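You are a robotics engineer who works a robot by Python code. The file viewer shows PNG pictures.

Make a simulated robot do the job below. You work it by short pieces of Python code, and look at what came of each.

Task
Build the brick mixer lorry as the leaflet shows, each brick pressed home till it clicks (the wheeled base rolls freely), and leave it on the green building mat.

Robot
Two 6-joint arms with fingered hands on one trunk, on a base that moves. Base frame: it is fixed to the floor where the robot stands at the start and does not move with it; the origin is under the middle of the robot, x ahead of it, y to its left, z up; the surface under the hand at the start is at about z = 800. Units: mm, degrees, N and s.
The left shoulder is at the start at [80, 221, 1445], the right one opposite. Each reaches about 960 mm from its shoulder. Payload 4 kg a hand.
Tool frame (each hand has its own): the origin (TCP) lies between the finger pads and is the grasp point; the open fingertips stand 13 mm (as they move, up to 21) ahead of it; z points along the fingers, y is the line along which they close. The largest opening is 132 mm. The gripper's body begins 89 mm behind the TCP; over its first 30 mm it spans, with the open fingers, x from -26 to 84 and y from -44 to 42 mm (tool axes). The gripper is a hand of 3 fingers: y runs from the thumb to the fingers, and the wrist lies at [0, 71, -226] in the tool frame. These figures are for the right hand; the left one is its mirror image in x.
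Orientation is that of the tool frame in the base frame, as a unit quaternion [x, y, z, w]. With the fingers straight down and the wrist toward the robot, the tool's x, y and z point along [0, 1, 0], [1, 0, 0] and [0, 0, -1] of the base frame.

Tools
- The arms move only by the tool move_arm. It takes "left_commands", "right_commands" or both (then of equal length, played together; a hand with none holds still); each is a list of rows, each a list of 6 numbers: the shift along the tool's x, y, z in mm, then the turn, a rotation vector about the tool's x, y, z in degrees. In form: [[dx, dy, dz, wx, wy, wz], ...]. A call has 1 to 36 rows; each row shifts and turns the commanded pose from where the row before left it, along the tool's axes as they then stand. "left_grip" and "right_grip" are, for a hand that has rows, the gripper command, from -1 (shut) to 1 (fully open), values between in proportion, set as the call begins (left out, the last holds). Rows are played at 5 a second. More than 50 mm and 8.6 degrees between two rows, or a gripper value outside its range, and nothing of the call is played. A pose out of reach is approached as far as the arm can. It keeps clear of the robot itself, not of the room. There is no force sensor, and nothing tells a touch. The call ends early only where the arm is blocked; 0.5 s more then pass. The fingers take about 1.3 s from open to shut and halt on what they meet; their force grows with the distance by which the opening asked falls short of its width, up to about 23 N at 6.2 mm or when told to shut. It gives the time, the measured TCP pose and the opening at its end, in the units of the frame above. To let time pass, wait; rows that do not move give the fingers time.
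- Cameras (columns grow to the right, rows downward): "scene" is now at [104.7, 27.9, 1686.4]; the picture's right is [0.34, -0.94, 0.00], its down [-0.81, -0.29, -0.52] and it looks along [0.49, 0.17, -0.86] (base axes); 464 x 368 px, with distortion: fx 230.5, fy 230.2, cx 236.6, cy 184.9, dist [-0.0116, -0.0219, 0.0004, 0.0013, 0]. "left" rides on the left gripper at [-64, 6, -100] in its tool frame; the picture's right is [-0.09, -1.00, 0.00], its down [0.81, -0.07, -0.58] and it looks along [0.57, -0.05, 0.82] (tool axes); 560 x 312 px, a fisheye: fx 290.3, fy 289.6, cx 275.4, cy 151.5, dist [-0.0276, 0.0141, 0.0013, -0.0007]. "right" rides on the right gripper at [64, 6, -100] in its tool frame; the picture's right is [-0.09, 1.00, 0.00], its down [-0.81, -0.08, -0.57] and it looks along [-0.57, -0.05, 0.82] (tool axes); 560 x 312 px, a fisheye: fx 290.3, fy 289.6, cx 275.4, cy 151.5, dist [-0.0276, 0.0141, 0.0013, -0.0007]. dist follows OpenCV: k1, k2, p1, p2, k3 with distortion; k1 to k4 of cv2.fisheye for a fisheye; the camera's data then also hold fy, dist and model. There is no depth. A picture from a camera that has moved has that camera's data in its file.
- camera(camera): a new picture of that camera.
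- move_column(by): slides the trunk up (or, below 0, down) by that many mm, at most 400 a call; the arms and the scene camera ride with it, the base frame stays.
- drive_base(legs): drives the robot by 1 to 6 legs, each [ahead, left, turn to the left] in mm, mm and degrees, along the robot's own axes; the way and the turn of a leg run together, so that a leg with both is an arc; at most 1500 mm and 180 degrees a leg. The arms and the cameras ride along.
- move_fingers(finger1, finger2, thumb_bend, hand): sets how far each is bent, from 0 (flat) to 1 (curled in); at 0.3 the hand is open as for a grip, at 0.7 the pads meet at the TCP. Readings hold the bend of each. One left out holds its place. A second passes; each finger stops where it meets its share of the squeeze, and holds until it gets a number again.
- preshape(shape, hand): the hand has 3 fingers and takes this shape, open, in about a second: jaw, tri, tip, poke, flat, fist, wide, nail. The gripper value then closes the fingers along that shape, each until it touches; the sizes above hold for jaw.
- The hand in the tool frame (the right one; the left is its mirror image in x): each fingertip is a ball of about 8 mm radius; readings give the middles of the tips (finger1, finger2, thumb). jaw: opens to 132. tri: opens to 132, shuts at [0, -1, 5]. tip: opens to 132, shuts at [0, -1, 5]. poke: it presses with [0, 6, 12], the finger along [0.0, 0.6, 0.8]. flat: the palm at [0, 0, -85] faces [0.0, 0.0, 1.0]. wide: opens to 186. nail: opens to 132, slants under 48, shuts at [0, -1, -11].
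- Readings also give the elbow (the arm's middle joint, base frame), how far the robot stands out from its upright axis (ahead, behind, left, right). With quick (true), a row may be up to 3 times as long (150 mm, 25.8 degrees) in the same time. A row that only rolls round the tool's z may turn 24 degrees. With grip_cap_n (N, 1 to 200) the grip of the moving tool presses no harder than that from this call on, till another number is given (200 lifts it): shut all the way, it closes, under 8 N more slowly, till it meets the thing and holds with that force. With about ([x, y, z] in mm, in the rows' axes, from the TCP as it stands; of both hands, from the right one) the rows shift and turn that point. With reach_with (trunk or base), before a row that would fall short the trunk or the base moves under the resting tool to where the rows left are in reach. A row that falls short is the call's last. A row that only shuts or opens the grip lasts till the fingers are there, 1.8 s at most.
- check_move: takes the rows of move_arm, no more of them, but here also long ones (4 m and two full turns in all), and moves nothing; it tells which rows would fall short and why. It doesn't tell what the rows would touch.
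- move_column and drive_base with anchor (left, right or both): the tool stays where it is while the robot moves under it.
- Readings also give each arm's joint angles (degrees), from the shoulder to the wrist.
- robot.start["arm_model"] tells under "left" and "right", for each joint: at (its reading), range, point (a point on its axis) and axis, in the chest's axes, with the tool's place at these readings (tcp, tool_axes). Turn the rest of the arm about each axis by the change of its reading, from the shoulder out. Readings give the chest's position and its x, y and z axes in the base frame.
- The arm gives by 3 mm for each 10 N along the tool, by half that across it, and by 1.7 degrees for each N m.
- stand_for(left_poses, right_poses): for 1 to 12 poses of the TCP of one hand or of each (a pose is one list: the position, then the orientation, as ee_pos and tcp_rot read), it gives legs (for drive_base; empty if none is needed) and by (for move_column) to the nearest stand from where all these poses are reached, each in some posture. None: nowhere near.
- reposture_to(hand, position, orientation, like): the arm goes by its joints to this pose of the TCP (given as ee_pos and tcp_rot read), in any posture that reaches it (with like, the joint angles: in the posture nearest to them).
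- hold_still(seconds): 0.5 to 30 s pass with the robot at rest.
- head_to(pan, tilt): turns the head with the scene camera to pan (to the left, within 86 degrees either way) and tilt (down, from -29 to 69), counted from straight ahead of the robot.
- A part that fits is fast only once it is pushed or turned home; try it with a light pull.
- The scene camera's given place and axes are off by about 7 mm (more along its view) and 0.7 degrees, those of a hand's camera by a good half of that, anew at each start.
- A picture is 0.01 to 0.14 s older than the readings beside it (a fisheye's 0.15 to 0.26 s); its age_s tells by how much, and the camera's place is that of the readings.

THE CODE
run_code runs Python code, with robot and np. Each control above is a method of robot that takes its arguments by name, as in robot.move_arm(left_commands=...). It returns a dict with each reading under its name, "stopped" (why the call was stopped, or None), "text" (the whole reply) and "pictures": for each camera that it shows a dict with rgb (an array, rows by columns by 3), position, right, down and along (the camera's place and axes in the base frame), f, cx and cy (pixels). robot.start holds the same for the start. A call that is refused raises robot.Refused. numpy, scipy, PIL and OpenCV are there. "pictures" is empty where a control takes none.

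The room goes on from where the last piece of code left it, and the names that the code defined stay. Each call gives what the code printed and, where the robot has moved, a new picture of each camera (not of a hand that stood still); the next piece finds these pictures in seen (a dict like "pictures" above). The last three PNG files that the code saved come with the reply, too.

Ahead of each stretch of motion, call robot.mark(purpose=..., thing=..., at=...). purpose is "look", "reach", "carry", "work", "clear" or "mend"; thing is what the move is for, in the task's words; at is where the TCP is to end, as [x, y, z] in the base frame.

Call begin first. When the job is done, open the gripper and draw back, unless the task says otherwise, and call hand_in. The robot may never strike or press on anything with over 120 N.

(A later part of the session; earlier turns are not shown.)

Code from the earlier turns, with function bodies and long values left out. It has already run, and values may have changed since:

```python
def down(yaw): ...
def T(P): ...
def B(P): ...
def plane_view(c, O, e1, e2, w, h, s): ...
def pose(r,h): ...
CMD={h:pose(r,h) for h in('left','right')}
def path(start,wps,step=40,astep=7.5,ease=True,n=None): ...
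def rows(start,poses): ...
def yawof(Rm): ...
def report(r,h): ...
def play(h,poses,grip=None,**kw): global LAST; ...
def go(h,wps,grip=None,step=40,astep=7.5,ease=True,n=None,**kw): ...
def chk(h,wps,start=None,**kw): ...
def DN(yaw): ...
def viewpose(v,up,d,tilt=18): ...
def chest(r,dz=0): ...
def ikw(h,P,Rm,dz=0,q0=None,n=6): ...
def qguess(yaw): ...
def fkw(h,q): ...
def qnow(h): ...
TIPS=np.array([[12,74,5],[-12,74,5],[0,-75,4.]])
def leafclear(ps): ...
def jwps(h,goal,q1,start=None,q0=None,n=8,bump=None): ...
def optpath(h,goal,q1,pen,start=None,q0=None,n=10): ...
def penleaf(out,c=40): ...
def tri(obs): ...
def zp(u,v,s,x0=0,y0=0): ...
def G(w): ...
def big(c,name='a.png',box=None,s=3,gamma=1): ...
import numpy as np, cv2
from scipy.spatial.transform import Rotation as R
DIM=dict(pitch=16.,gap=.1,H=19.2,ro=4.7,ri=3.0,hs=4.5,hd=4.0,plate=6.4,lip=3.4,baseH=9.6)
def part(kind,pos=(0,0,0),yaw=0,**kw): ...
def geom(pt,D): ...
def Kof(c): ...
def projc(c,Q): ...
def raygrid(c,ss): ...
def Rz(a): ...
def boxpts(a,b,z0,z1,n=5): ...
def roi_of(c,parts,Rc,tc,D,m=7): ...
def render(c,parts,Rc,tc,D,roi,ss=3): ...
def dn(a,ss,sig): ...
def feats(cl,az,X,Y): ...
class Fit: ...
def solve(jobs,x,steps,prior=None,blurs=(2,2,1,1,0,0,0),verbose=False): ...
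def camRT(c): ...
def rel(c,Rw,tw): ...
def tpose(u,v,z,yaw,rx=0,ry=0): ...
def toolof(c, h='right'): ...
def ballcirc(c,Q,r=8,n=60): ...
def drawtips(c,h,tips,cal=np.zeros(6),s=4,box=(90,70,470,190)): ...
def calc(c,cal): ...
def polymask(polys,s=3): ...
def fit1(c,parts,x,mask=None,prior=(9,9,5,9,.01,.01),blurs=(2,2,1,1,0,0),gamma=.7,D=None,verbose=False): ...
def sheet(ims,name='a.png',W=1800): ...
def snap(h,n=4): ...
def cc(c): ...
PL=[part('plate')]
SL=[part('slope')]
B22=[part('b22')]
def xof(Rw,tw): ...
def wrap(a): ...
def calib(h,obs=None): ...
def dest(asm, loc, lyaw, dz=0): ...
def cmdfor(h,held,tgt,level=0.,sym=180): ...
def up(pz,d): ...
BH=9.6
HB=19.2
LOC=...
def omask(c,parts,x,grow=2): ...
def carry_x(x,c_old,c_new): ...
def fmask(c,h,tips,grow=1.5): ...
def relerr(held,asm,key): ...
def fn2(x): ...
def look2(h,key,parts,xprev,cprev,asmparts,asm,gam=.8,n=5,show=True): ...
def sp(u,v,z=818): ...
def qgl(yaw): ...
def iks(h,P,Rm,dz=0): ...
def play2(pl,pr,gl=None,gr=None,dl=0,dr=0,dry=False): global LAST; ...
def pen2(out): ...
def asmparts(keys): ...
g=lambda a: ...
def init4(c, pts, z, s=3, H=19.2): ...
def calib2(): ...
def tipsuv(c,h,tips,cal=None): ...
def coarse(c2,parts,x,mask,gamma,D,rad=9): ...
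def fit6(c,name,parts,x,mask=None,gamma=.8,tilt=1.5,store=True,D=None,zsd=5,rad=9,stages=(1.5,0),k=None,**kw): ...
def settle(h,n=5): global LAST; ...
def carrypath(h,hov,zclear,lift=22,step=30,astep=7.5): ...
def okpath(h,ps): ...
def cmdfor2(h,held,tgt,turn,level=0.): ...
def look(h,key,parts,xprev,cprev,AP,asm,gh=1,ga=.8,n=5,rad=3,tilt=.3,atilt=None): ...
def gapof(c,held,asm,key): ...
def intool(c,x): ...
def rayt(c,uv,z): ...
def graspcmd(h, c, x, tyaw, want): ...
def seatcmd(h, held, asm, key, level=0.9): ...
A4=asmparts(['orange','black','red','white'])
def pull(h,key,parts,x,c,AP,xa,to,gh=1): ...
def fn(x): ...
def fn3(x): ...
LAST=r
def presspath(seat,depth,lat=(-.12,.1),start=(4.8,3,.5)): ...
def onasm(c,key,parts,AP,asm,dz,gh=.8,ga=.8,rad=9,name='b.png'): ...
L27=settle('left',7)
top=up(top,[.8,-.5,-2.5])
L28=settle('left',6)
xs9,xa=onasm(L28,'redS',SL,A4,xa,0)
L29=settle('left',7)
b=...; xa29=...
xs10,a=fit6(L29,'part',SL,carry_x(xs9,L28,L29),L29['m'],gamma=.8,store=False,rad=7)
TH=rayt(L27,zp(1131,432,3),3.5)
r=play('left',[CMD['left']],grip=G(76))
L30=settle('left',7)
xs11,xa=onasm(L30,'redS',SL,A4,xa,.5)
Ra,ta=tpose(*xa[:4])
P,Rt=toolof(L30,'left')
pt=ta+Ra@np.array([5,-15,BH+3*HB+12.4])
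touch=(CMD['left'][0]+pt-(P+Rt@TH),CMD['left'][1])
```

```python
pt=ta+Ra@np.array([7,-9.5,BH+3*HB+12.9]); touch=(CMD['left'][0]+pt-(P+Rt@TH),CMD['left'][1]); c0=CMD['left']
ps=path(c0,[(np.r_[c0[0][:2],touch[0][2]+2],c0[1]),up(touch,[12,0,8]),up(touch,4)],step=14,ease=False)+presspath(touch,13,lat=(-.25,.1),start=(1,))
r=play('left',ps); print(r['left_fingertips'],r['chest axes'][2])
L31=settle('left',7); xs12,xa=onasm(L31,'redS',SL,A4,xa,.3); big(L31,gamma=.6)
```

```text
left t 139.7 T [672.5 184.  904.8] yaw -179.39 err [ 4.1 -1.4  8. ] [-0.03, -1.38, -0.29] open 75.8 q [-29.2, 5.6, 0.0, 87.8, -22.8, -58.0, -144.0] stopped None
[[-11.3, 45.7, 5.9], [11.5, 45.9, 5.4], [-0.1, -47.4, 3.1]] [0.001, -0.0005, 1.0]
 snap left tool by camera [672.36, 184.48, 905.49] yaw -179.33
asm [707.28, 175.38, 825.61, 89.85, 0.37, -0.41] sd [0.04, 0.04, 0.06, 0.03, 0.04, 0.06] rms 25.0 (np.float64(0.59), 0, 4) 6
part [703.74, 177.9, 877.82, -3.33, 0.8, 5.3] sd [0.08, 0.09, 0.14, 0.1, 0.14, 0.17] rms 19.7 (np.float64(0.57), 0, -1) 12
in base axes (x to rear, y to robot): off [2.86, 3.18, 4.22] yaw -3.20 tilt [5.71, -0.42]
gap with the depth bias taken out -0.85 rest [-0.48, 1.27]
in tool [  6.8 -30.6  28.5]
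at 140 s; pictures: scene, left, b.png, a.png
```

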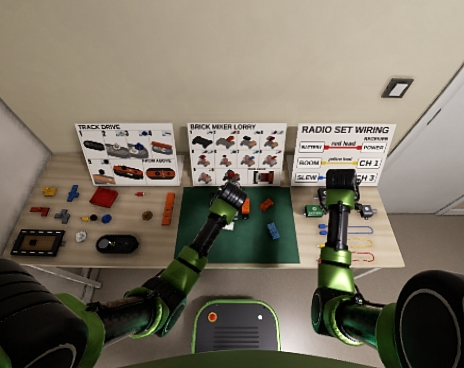

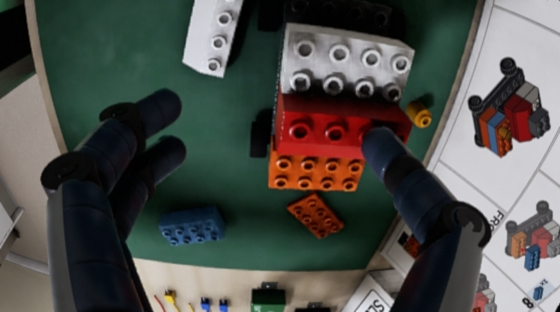

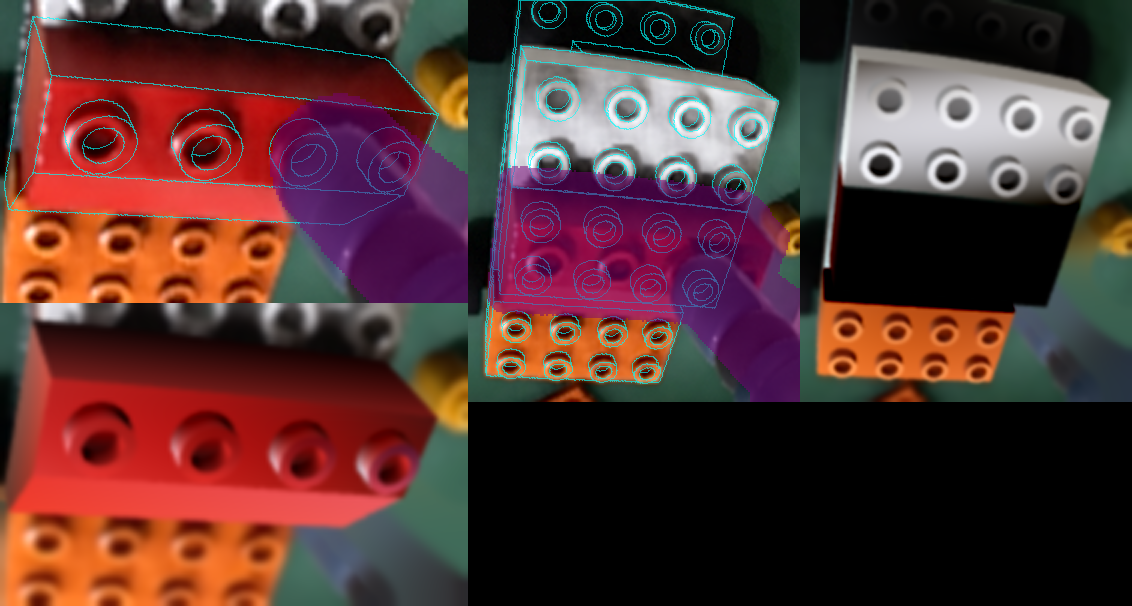

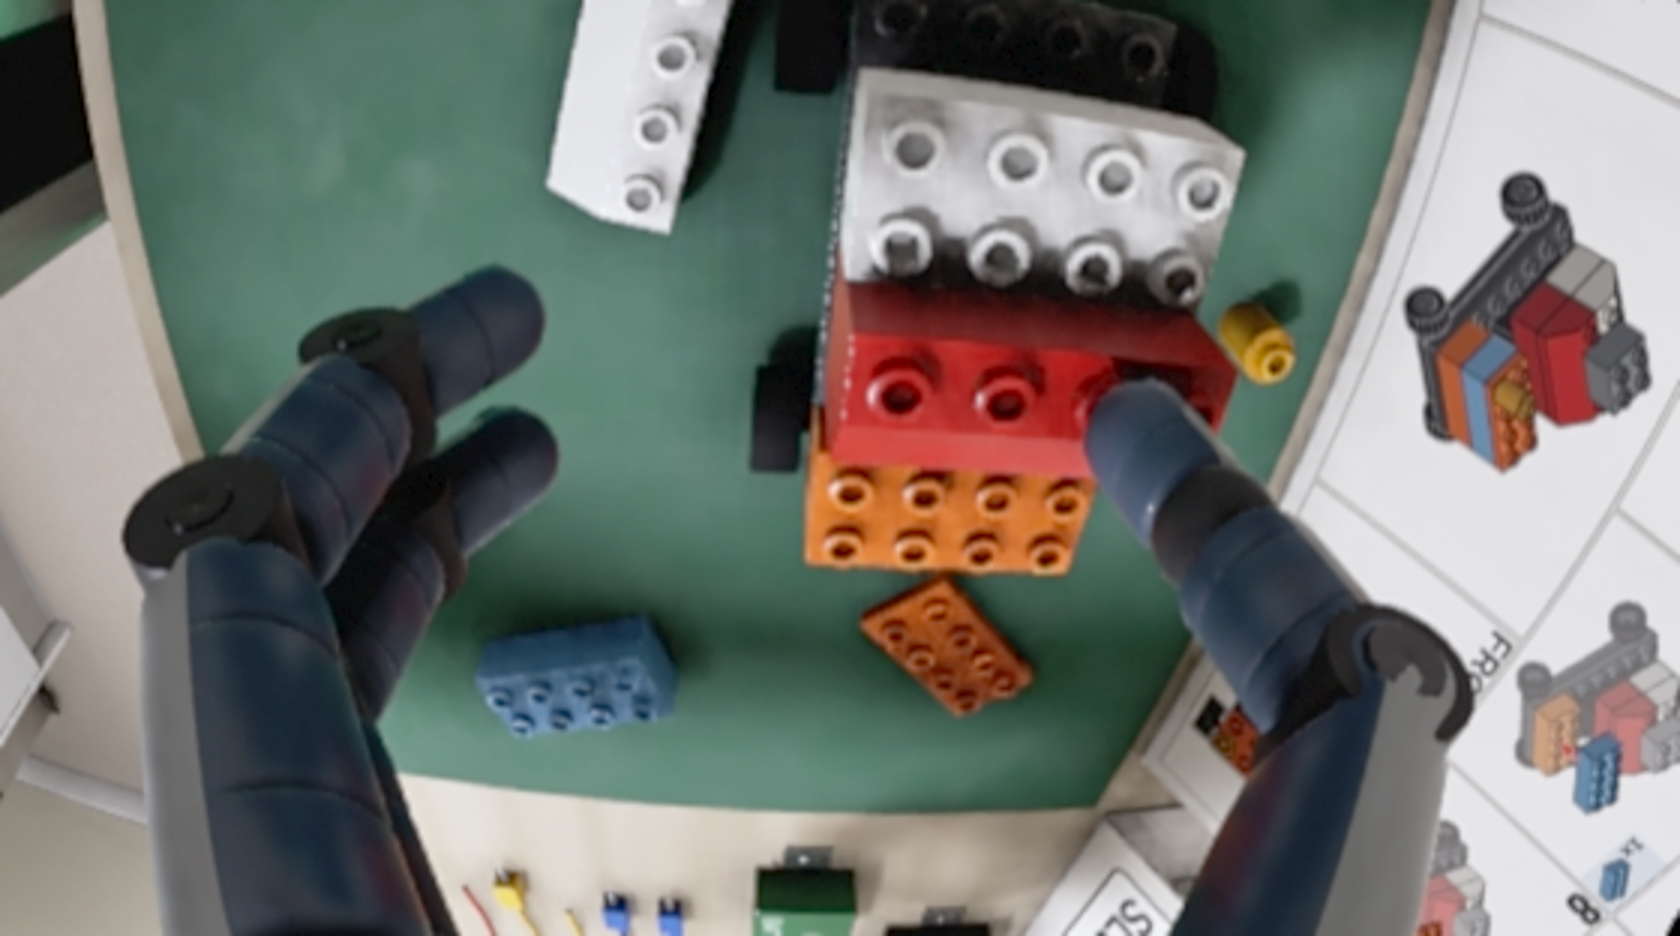

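```python
def leanfit(c,xa,keys,a0=0,piv=(0,16,BH+HB),gamma=.8,mask=None):
    c2=cc(c); parts=asmparts(keys)[1:]; Ra,ta=tpose(*xa); piv=np.array(piv,float)
    def f(x):
        Rl=R.from_rotvec([np.radians(x[0]),0,0]).as_matrix(); d=(c2['position']-ta-[0,0,60]); d/=np.linalg.norm(d)
        return rel(c2,Ra@Rl,ta+Ra@(piv-Rl@piv)+d*x[1])+(DIM,)
    m=c['m'] if mask is None else mask
    F=Fit(c2,parts,*f([a0,0])[:2],mask=m,gamma=gamma); x,sd,_=solve([(F,f)],[a0,-.5],[.2,.3],[3,1],(1,1,1,0,0,0,0))
    print('lean',np.round(x,2).tolist(),np.round(sd,2).tolist(),round(F.rms,1)); return F.pic(*f(x),k=4)
ims=[]
for c in (L27,L30,L31):
    xx,_=fit6(c,'asm',A4,np.r_[xa[:4],0,0],c['m']|omask(c,SL,np.r_[dest(xa,*LOC['redS']),0,0],7),gamma=.8,tilt=.3,store=False)
    ims.append(leanfit(c,xx,['redS'],-1))
sheet(ims)
```

```text
asm [706.77, 175.71, 825.05, 90.4, 0.46, -0.42] sd [0.06, 0.05, 0.07, 0.03, 0.05, 0.08] rms 27.3 (np.float64(0.65), -2, -1) 4
lean [0.01, -0.54] [0.03, 0.1] 16.8
asm [707.0, 177.17, 824.51, 89.78, 0.42, -0.33] sd [0.05, 0.04, 0.07, 0.03, 0.05, 0.08] rms 24.7 (np.float64(0.77), -1, -4) 4
lean [-2.06, -0.51] [0.04, 0.1] 17.1
asm [707.27, 175.34, 825.58, 89.87, 0.36, -0.39] sd [0.05, 0.04, 0.06, 0.03, 0.04, 0.07] rms 26.6 (np.float64(0.63), -1, 0) 5
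lean [0.25, 0.13] [0.08, 0.18] 17.3
at 140 s; pictures: a.png
```

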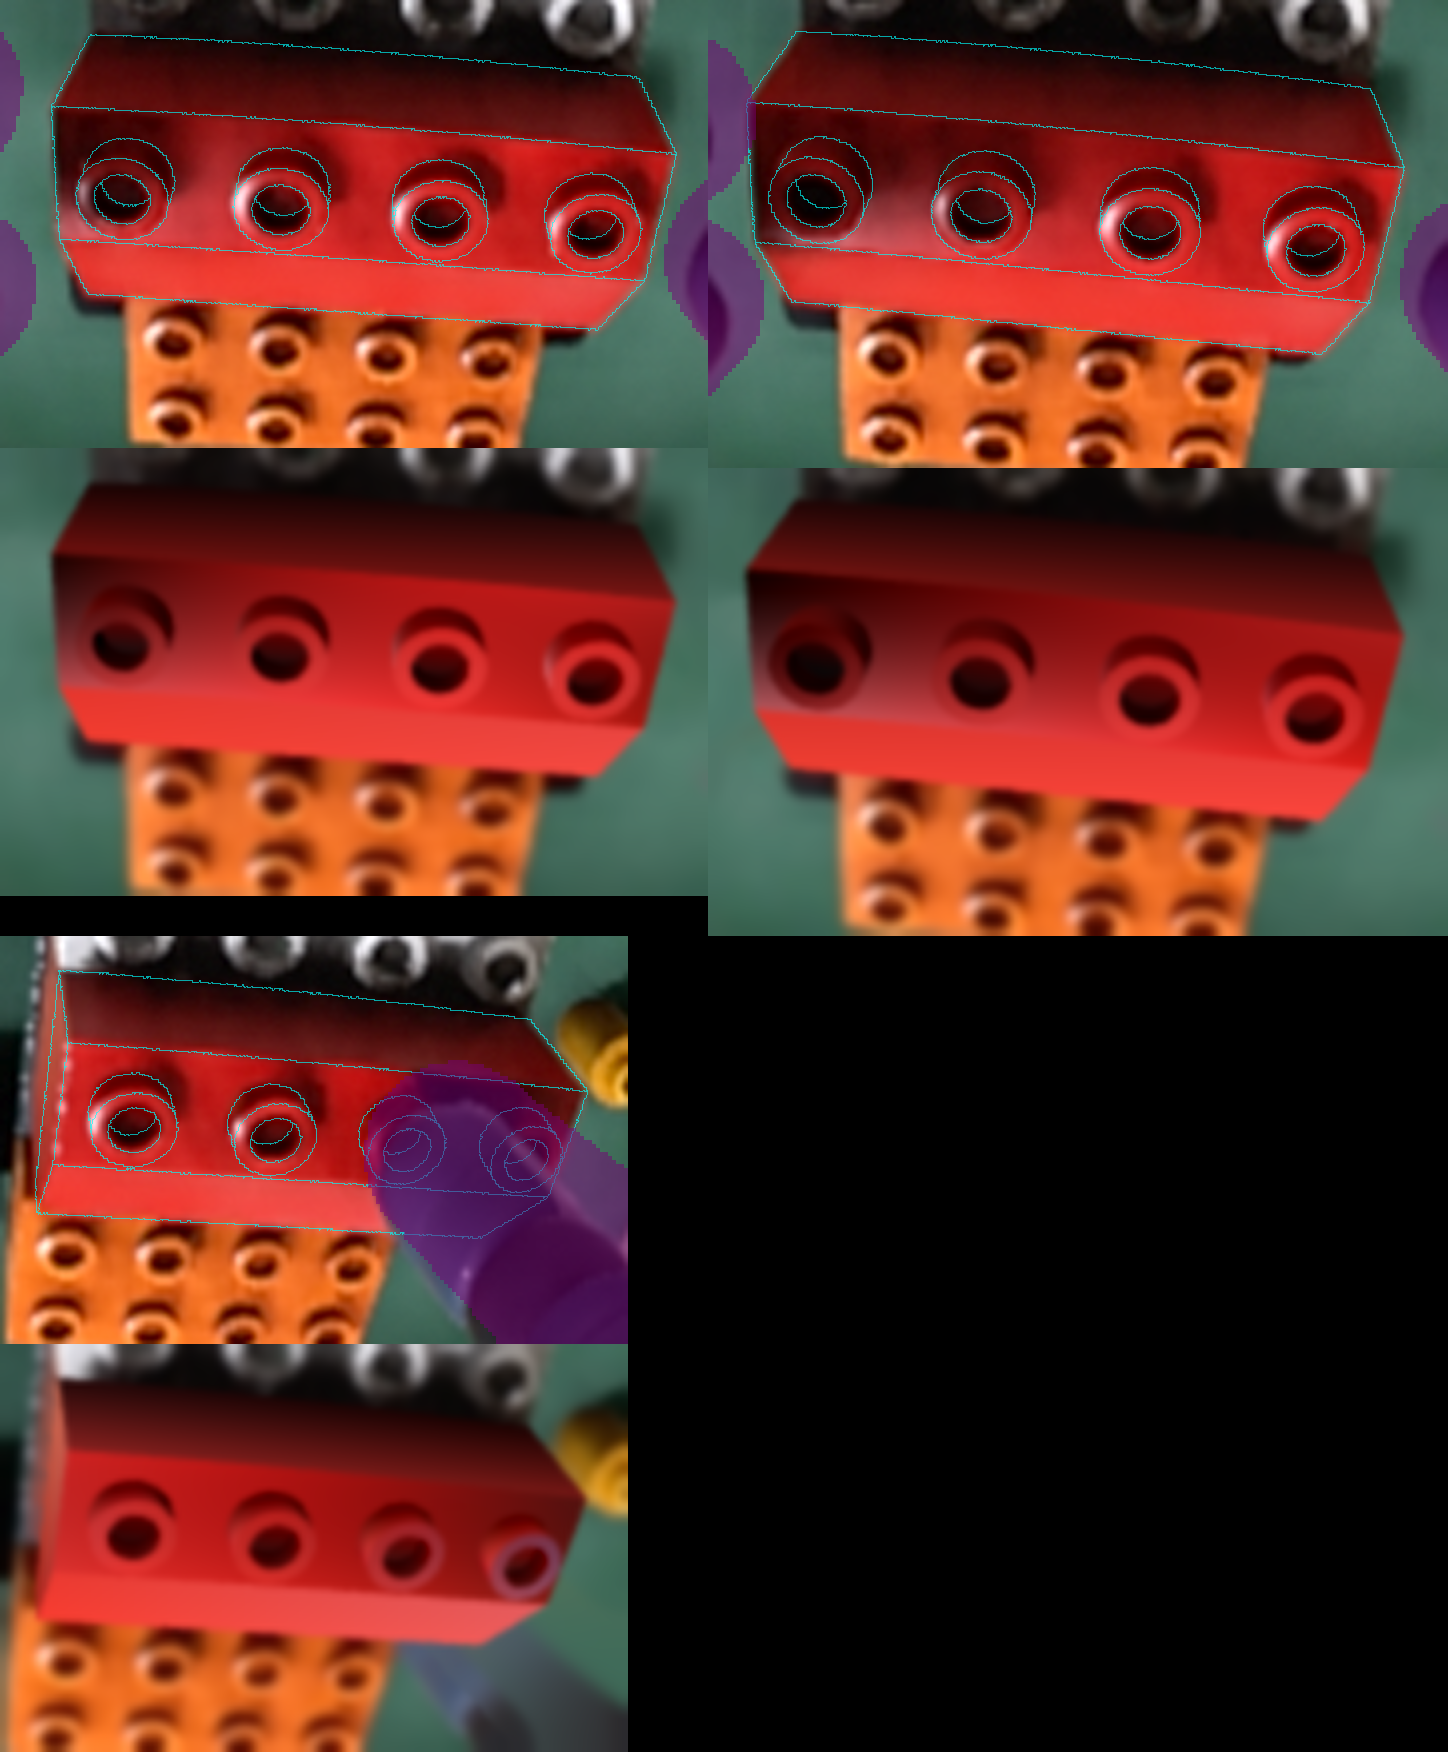

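```python
A5=asmparts(['orange','black','red','white','redS'])
xws,a=fit6(L31,'whiteS',SL,[631,214.5,802,-101.5],L31['m'],gamma=1,tilt=.3,store=False)
c0=CMD['left']; HS=(B([xws[0]+.5,xws[1]+1.5,868]),DN(360+xws[3]))
ps=path(c0,[up(touch,6),(B([645,200,908]),DN(215)),(B([632,213,890]),DN(250)),HS],step=26,astep=8.2)
print([T(P+TIPS[2]*[1,.62,1]@Rm.T).round().tolist() for P,Rm in ps])
if okpath('left',ps):
    robot.mark(purpose="reach",thing="white slope",at=B([xws[0],xws[1],817]).round().tolist())
    r=play('left',ps,grip=G(78)); L32=settle('left',5)
    xws,a=fit6(L32,'whiteS',SL,xws,L32['m'],gamma=1,tilt=.5,rad=12); sheet([a],'b.png'); big(L32,gamma=.7,s=2.5)
```

```text
whiteS [630.5, 212.13, 802.79, -101.49, -0.03, 0.44] sd [0.03, 0.04, 0.09, 0.05, 0.1, 0.08] rms 17.2 (np.float64(0.85), -1, 4) 5
[[718.0, 185.0, 910.0], [716.0, 191.0, 911.0], [709.0, 200.0, 910.0], [699.0, 210.0, 908.0], [689.0, 220.0, 906.0], [681.0, 229.0, 903.0], [673.0, 237.0, 901.0], [666.0, 244.0, 898.0], [658.0, 251.0, 894.0], [651.0, 255.0, 889.0], [644.0, 258.0, 876.0], [640.0, 259.0, 864.0]]
12 rows; bad [] J6 min -99.0 J7 max 146.0
left t 143.1 T [630.9 215.8 868. ] yaw -101.70 err [-0.1  2.2  0. ] [0.11, -0.02, -0.21] open 78.5 q [-32.2, 12.0, 0.0, 73.9, -37.8, -99.7, -71.4] stopped None
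 snap left tool by camera [628.92, 215.98, 869.4] yaw -101.73
whiteS [631.54, 211.64, 803.46, -101.49, 0.48, -0.19] sd [0.05, 0.04, 0.08, 0.09, 0.19, 0.22] rms 25.0 (np.float64(0.81), -1, 2) 6
at 144 s; pictures: scene, left, b.png, a.png
```

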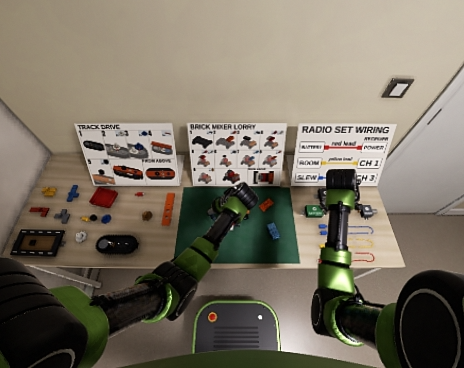

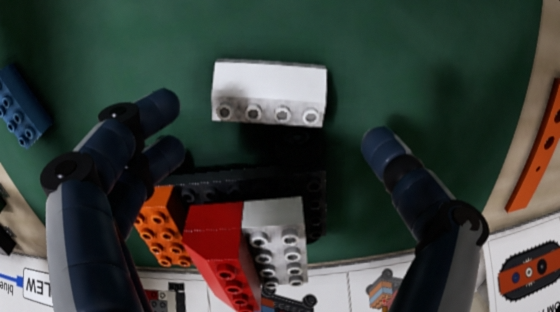

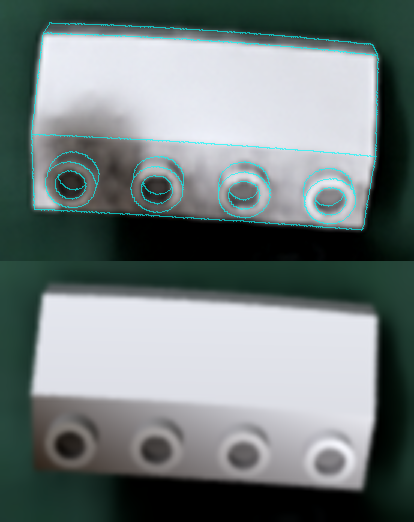

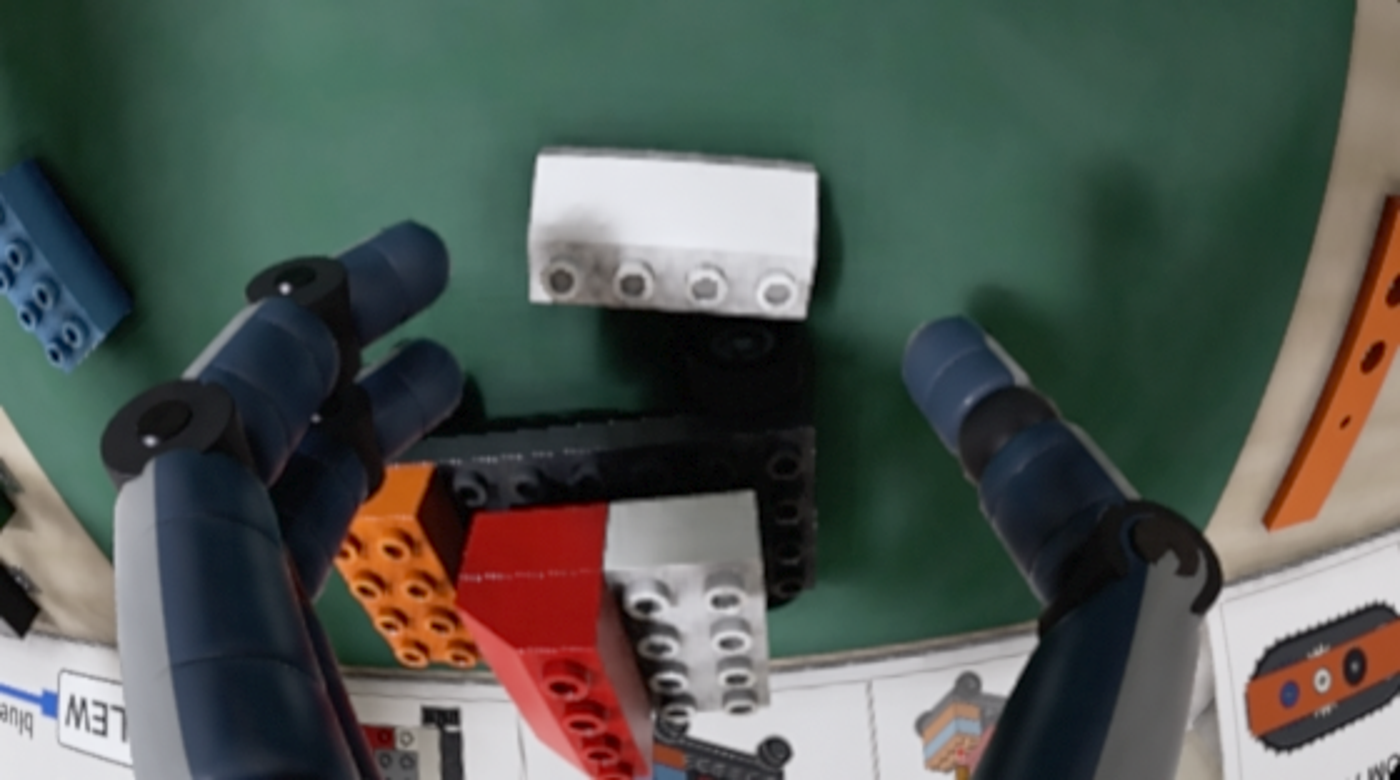

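```python
import inspect
print(SL); print(DIM); print(B22,PL)
big(L32,'a.png',s=3,gamma=.8)
print(intool(L32,xws))
s=robot.camera(camera='scene'); big(s['pictures']['scene'],'c.png',s=3)
```

```text
[{'kind': 'slope', 'pos': array([0., 0., 0.]), 'yaw': 0}]
{'pitch': 16.0, 'gap': 0.08, 'H': 19.2, 'ro': 4.72, 'ri': 2.87, 'hs': 4.3, 'hd': 3.7, 'plate': 6.4, 'lip': 6.8, 'baseH': 9.6}
[{'kind': 'b22', 'pos': array([0., 0., 0.]), 'yaw': 0}] [{'kind': 'plate', 'pos': array([0., 0., 0.]), 'yaw': 0}]
[ 3.3  3.6 66. ]
at 144 s; pictures: a.png, c.png
```

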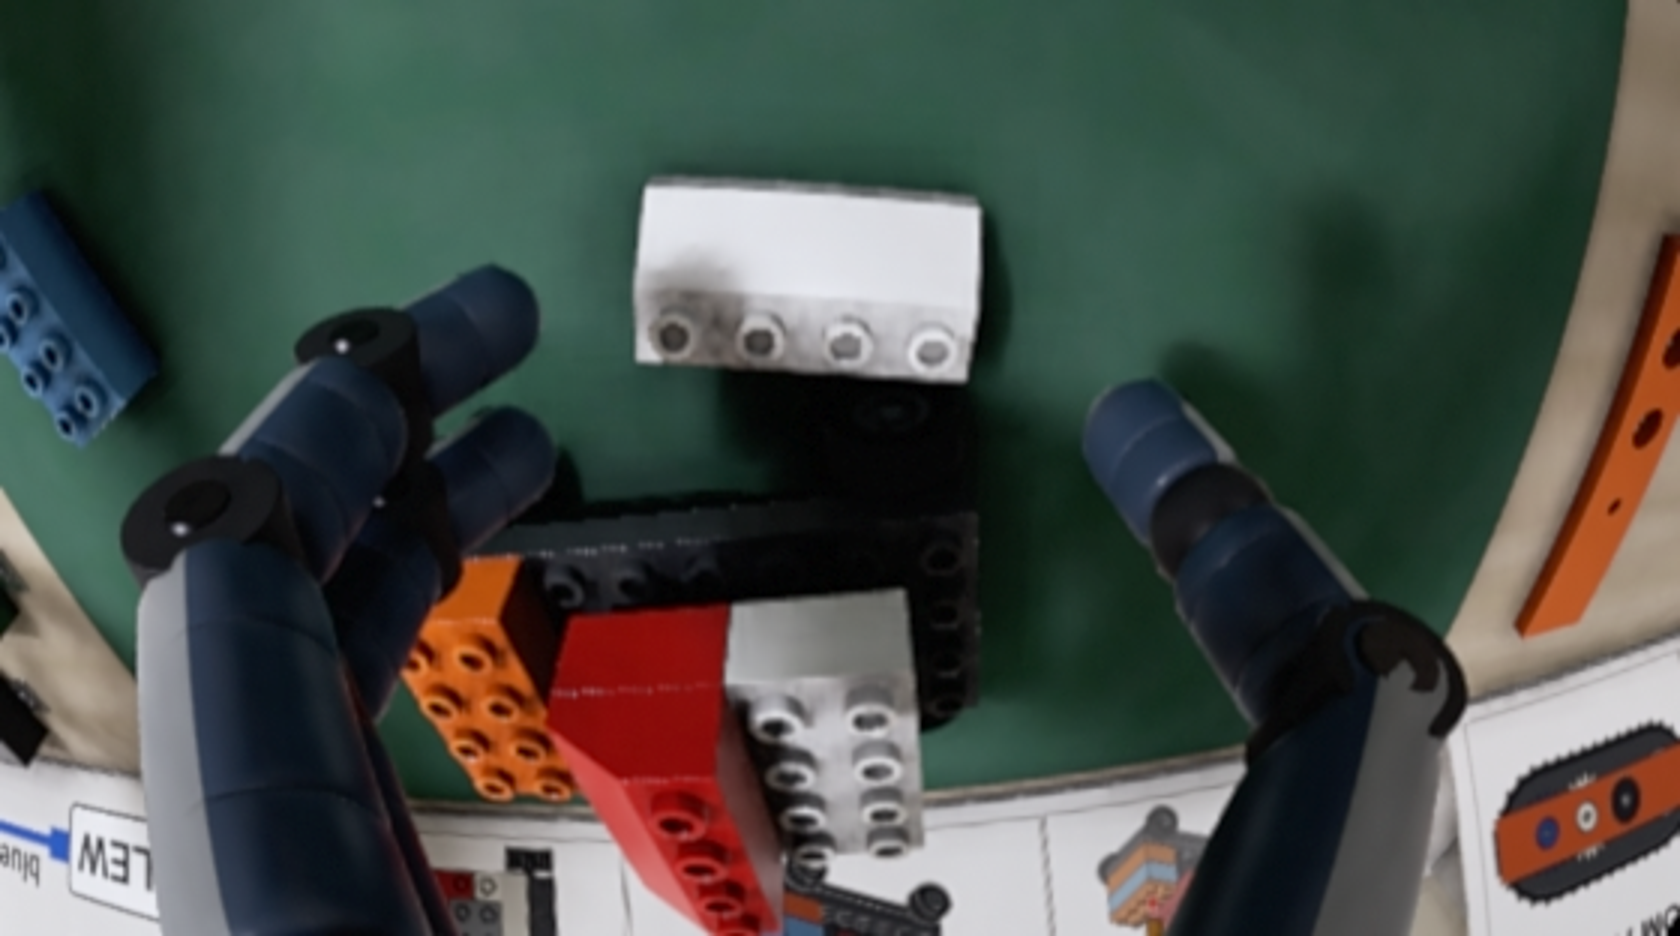

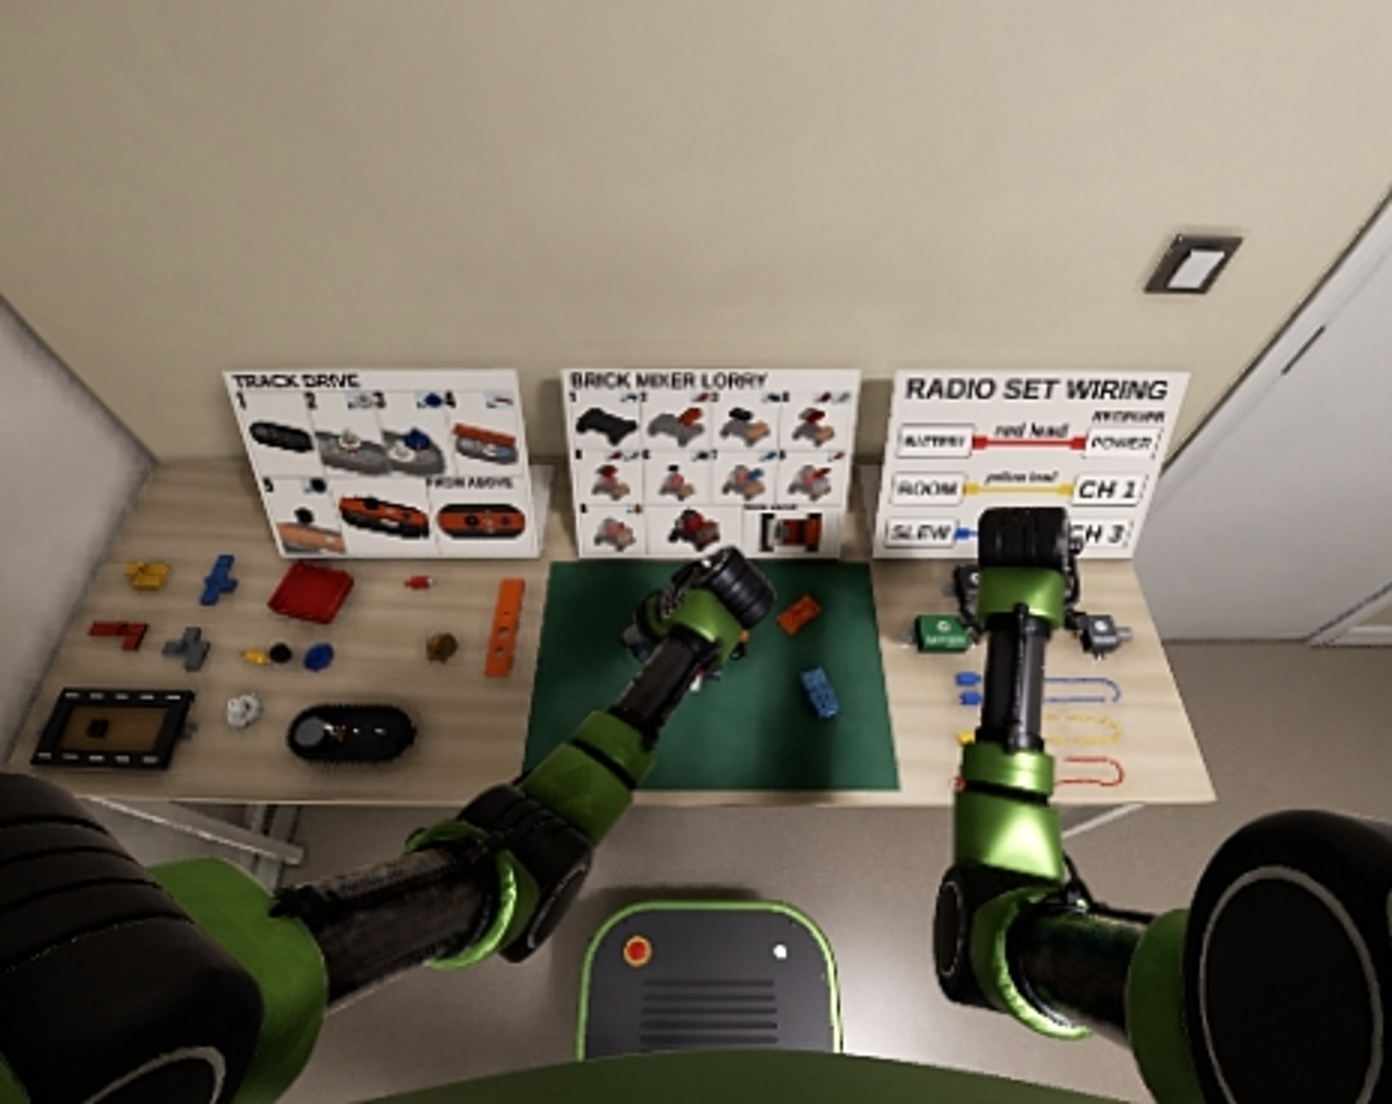

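```python
g=graspcmd('left',L32,xws,0,[4.0,1.4,15.5]); print(T(g[0]),yawof(g[1]))
robot.mark(purpose='reach',thing='white slope brick',at=g[0].tolist())
go('left',[up(g,12),g],step=22)
L33=settle('left',5)
x33,a=fit6(L33,'ws',SL,np.r_[xws[:4],0,0],L33['m'],gamma=1,store=False,rad=4); print(intool(L33,x33), LAST['left_fingertips'])
sheet([a],'b.png'); big(L33,'a.png',s=2.5,gamma=.8)
```

```text
[630.  211.5 817.6] -101.24695114217064
left t 144.6 T [630.  212.6 816.9] yaw -101.25 err [ 0.1  1.1 -0.7] [0.13, 0.09, 0.0] open 78.5 q [-32.5, 14.9, 0.0, 61.1, -36.9, -92.4, -64.9] stopped None
 snap left tool by camera [629.61, 213.34, 817.36] yaw -101.31
ws [633.35, 212.15, 802.28, -101.32, 0.6, -0.1] sd [0.04, 0.03, 0.04, 0.1, 0.16, 0.18] rms 20.9 (np.float64(0.59), 1, 2) 9
[ 3.9  0.4 15.1] [[-11.4, 47.6, 6.1], [12.0, 46.9, 5.7], [-0.7, -48.8, 3.8]]
at 145 s; pictures: scene, left, b.png, a.png
```

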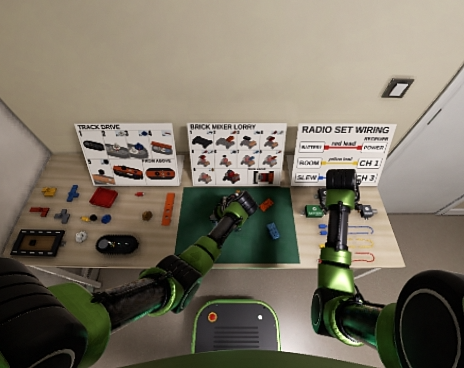

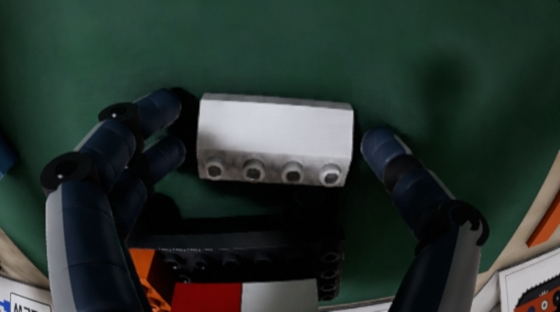

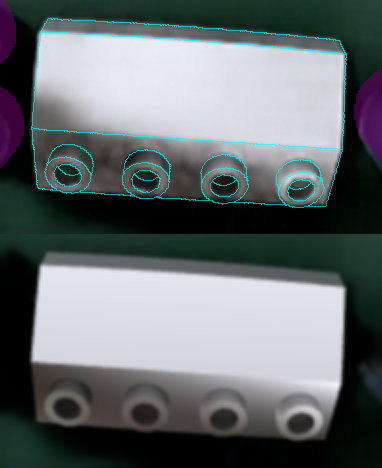

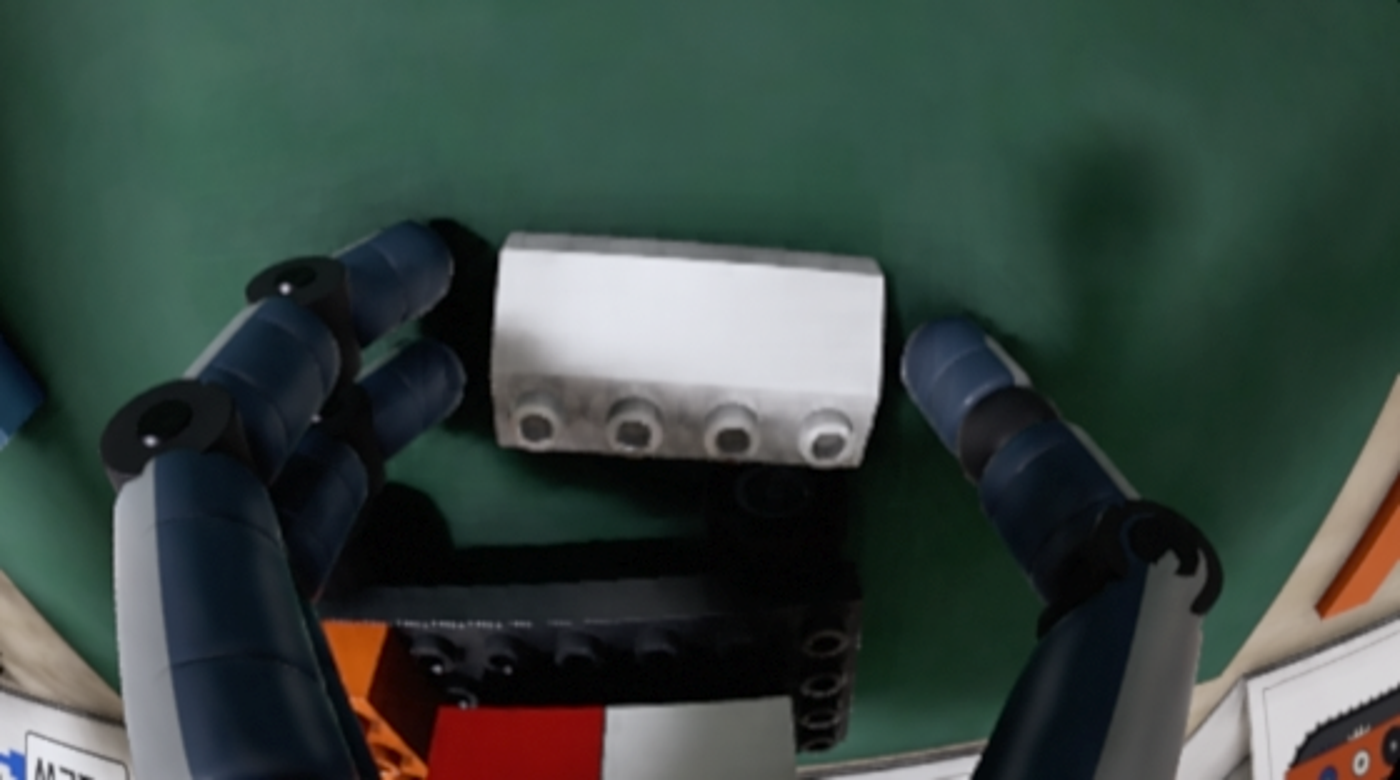

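```python
play('left',[CMD['left']],grip=-1)
L34=settle('left',5)
x34,a=fit6(L34,'ws',SL,x33,L34['m'],gamma=1,store=False,rad=4); print(intool(L34,x34), LAST['left_fingertips'], LAST['left_opening'] if 'left_opening' in LAST else LAST.keys())
sheet([a],'b.png'); big(L34,'a.png',s=2.5,gamma=.8)
```

```text
left t 146.6 T [629.8 213.  816.8] yaw -101.25 err [-0.2  1.5 -0.8] [0.13, 0.09, 0.0] open 57.5 q [-32.5, 14.9, 0.0, 61.2, -36.9, -92.4, -64.9] stopped None
 snap left tool by camera [629.5, 213.34, 817.45] yaw -101.32
ws [633.68, 210.69, 802.39, -101.01, 1.81, -1.64] sd [0.06, 0.04, 0.09, 0.13, 0.2, 0.22] rms 23.2 (np.float64(0.7), -4, 1) 10
[ 4.6  1.8 15.1] [[-11.7, 38.5, 4.6], [12.3, 37.7, 4.8], [0.2, -37.3, 3.8]] 57.0
at 147 s; pictures: scene, left, b.png, a.png
```

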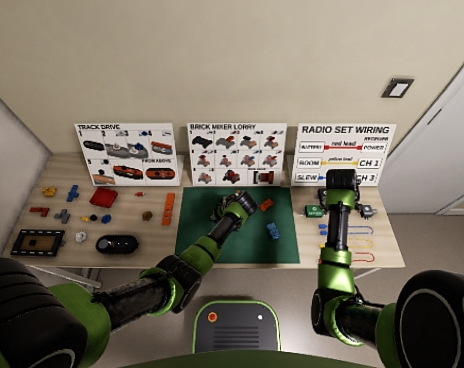

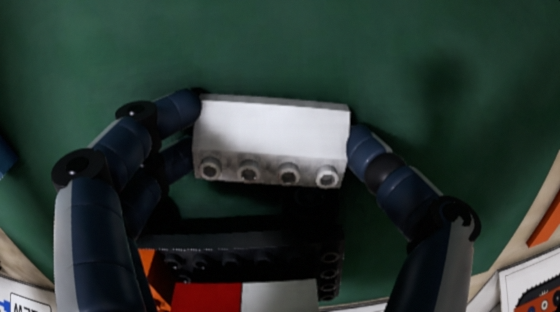

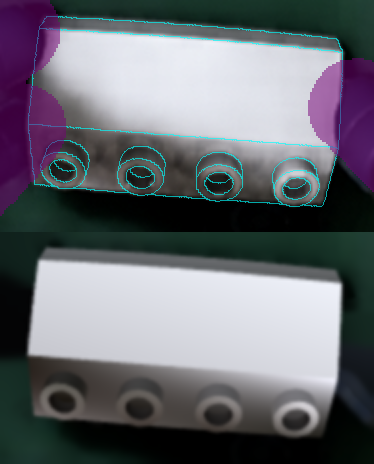

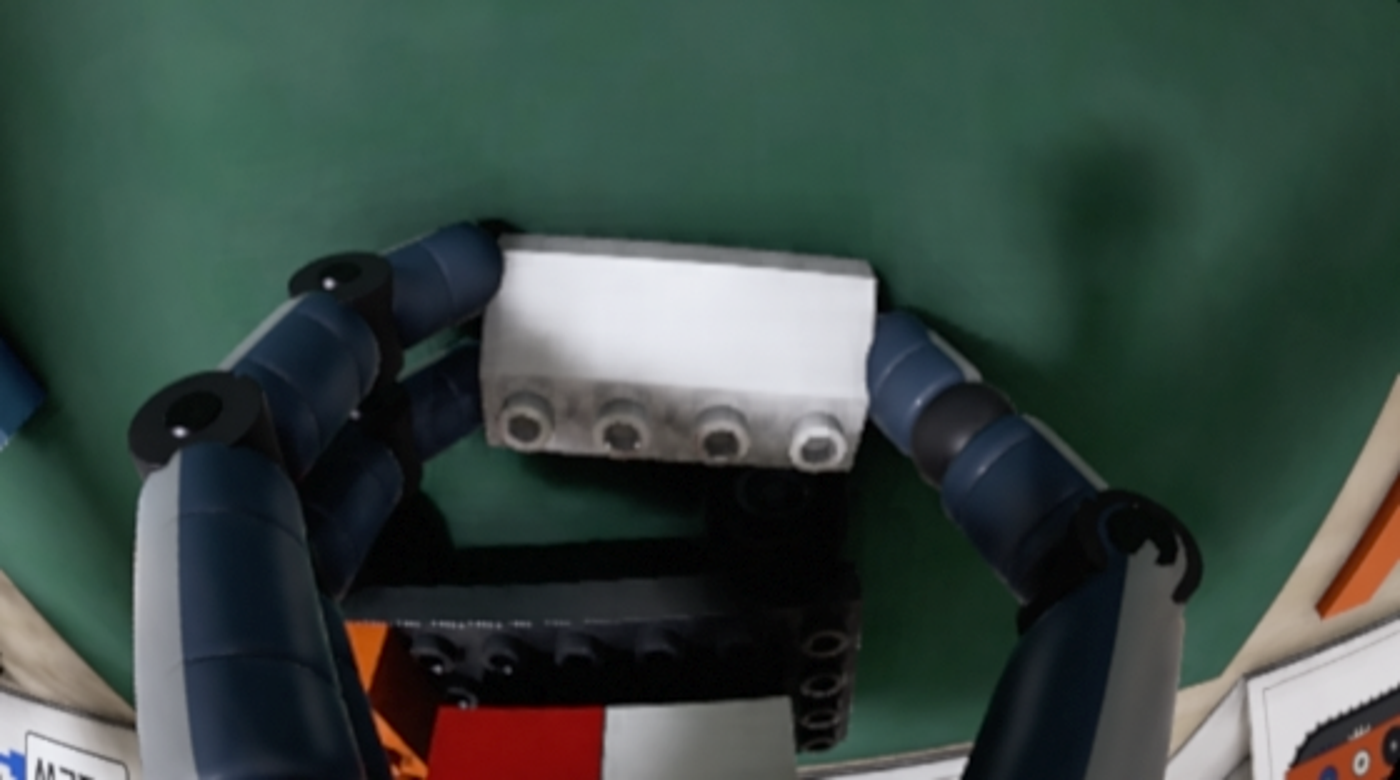

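```python
xa_=np.r_[xa[:2],825.0,xa[3]]
tg=dest(xa_,*LOC['whiteS']); print(tg)
held=np.r_[x34[:4],x34[4]*.5,x34[5]*.5]
seat=cmdfor2('left',held,tg,-79,level=0); hov=up(seat,[0,5,9]); print(T(hov[0]),yawof(hov[1]))
ps=carrypath('left',hov,919,lift=35)
if okpath('left',ps):
    robot.mark(purpose='carry',thing='white slope brick',at=seat[0].tolist())
    play('left',ps)
    L35,x35,xa35=look('left','whiteS',SL,x34,L34,A5,np.r_[xa_,0,0])
    print(intool(L35,x35))
```

```text
[707.4 207.4 873.  179.8]
[707.4 216.1 897.2] -180.39189283095521
15 rows; bad [] J6 min -99.0 J7 max 152.0
left t 150.6 T [706.6 215.9 898.2] yaw -180.44 err [-0.8 -0.2  1. ] [0.01, 0.16, -0.05] open 57.0 q [-22.9, 8.9, 0.0, 83.1, -17.3, -55.4, -152.4] stopped None
 snap left tool by camera [708.12, 217.46, 898.36] yaw -180.36
held [705.94, 213.06, 883.69, 179.77, -1.31, -1.3] sd [0.03, 0.06, 0.06, 0.1, 0.16, 0.13] rms 24.0 (np.float64(0.71), 0, 0) 6
asm [707.39, 176.37, 824.46, 89.97, 0.41, -0.05] sd [0.04, 0.05, 0.06, 0.04, 0.04, 0.06] rms 18.2 (np.float64(0.7), 0, -1) 4
in base axes (x to rear, y to robot): off [5.11, 1.42, 10.96] yaw -0.17 tilt [-1.25, 1.72]
lean [0.0022, -0.0002, 1.0]
[ 4.4  2.1 14.7]
at 151 s; pictures: scene, left, b.png, a.png
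```

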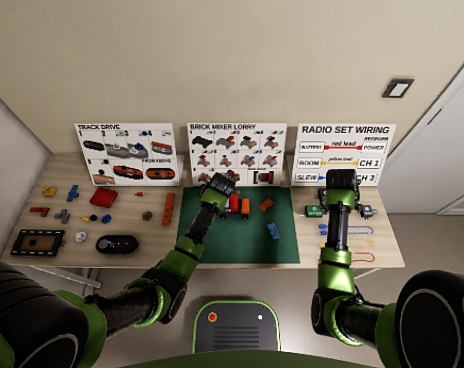

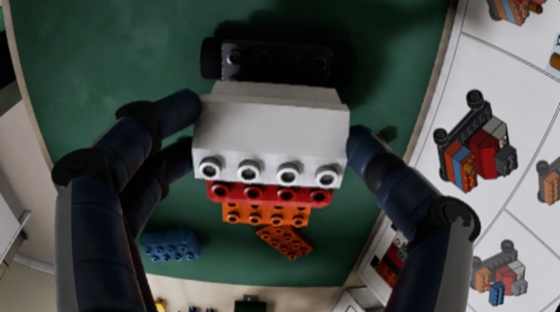

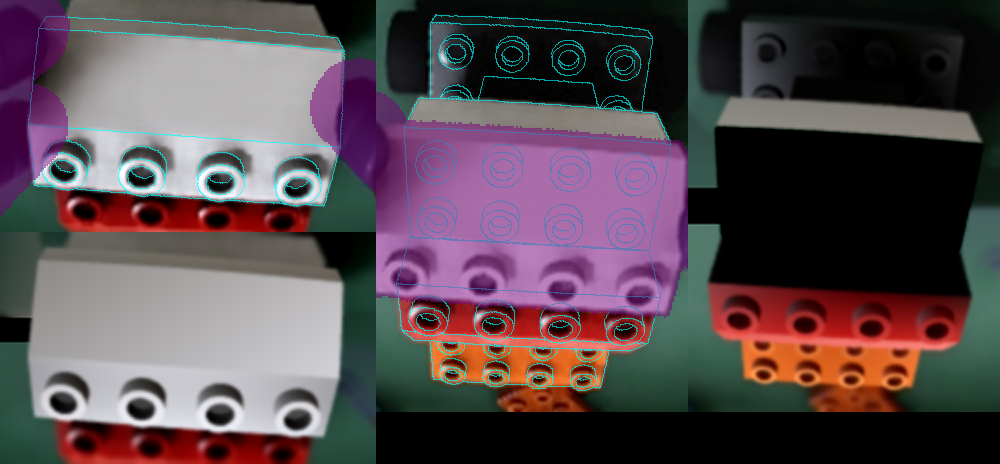

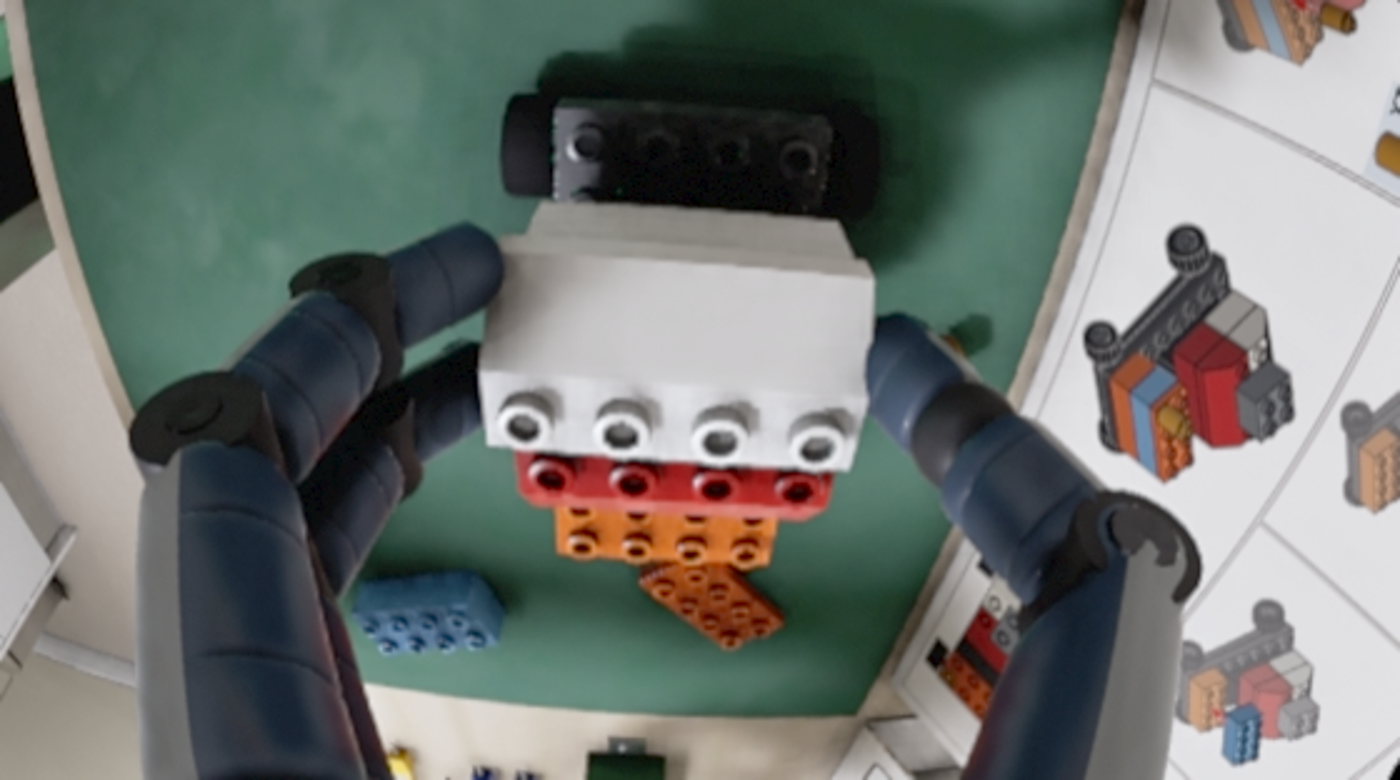

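```python
seat=seatcmd('left',x35,xa35,'whiteS',level=.8)
go('left',[up(seat,[0,.3,6.0])],step=5,ease=False)
L36,x36,xa36=look('left','whiteS',SL,x35,L35,A5,xa35); gapof(L36,x36,xa36,'whiteS'); print(intool(L36,x36))
```

```text
left t 152.0 T [710.1 210.3 893.3] yaw -180.27 err [ 1.  -0.8  1.1] [-0.04, 0.26, -0.09] open 57.0 q [-23.8, 10.7, 0.0, 80.2, -18.7, -56.1, -151.5] stopped None
 snap left tool by camera [708.98, 212.83, 891.68] yaw -180.45
held [706.51, 208.81, 876.93, 179.69, 0.09, -0.19] sd [0.04, 0.06, 0.07, 0.11, 0.18, 0.16] rms 26.7 (np.float64(0.7), 0, 0) 7
asm [706.39, 177.53, 823.18, 89.84, 0.5, -0.04] sd [0.04, 0.04, 0.05, 0.03, 0.04, 0.05] rms 18.0 (np.float64(0.68), -2, -3) 5
in base axes (x to rear, y to robot): off [-0.25, -0.07, 5.48] yaw -0.15 tilt [-0.15, 0.4]
lean [0.0023, -0.0002, 1.0]
gap with the depth bias taken out 5.82 rest [-0.01, -0.06]
[ 4.4  2.1 14.7]
at 153 s; pictures: scene, left, b.png, a.png
```

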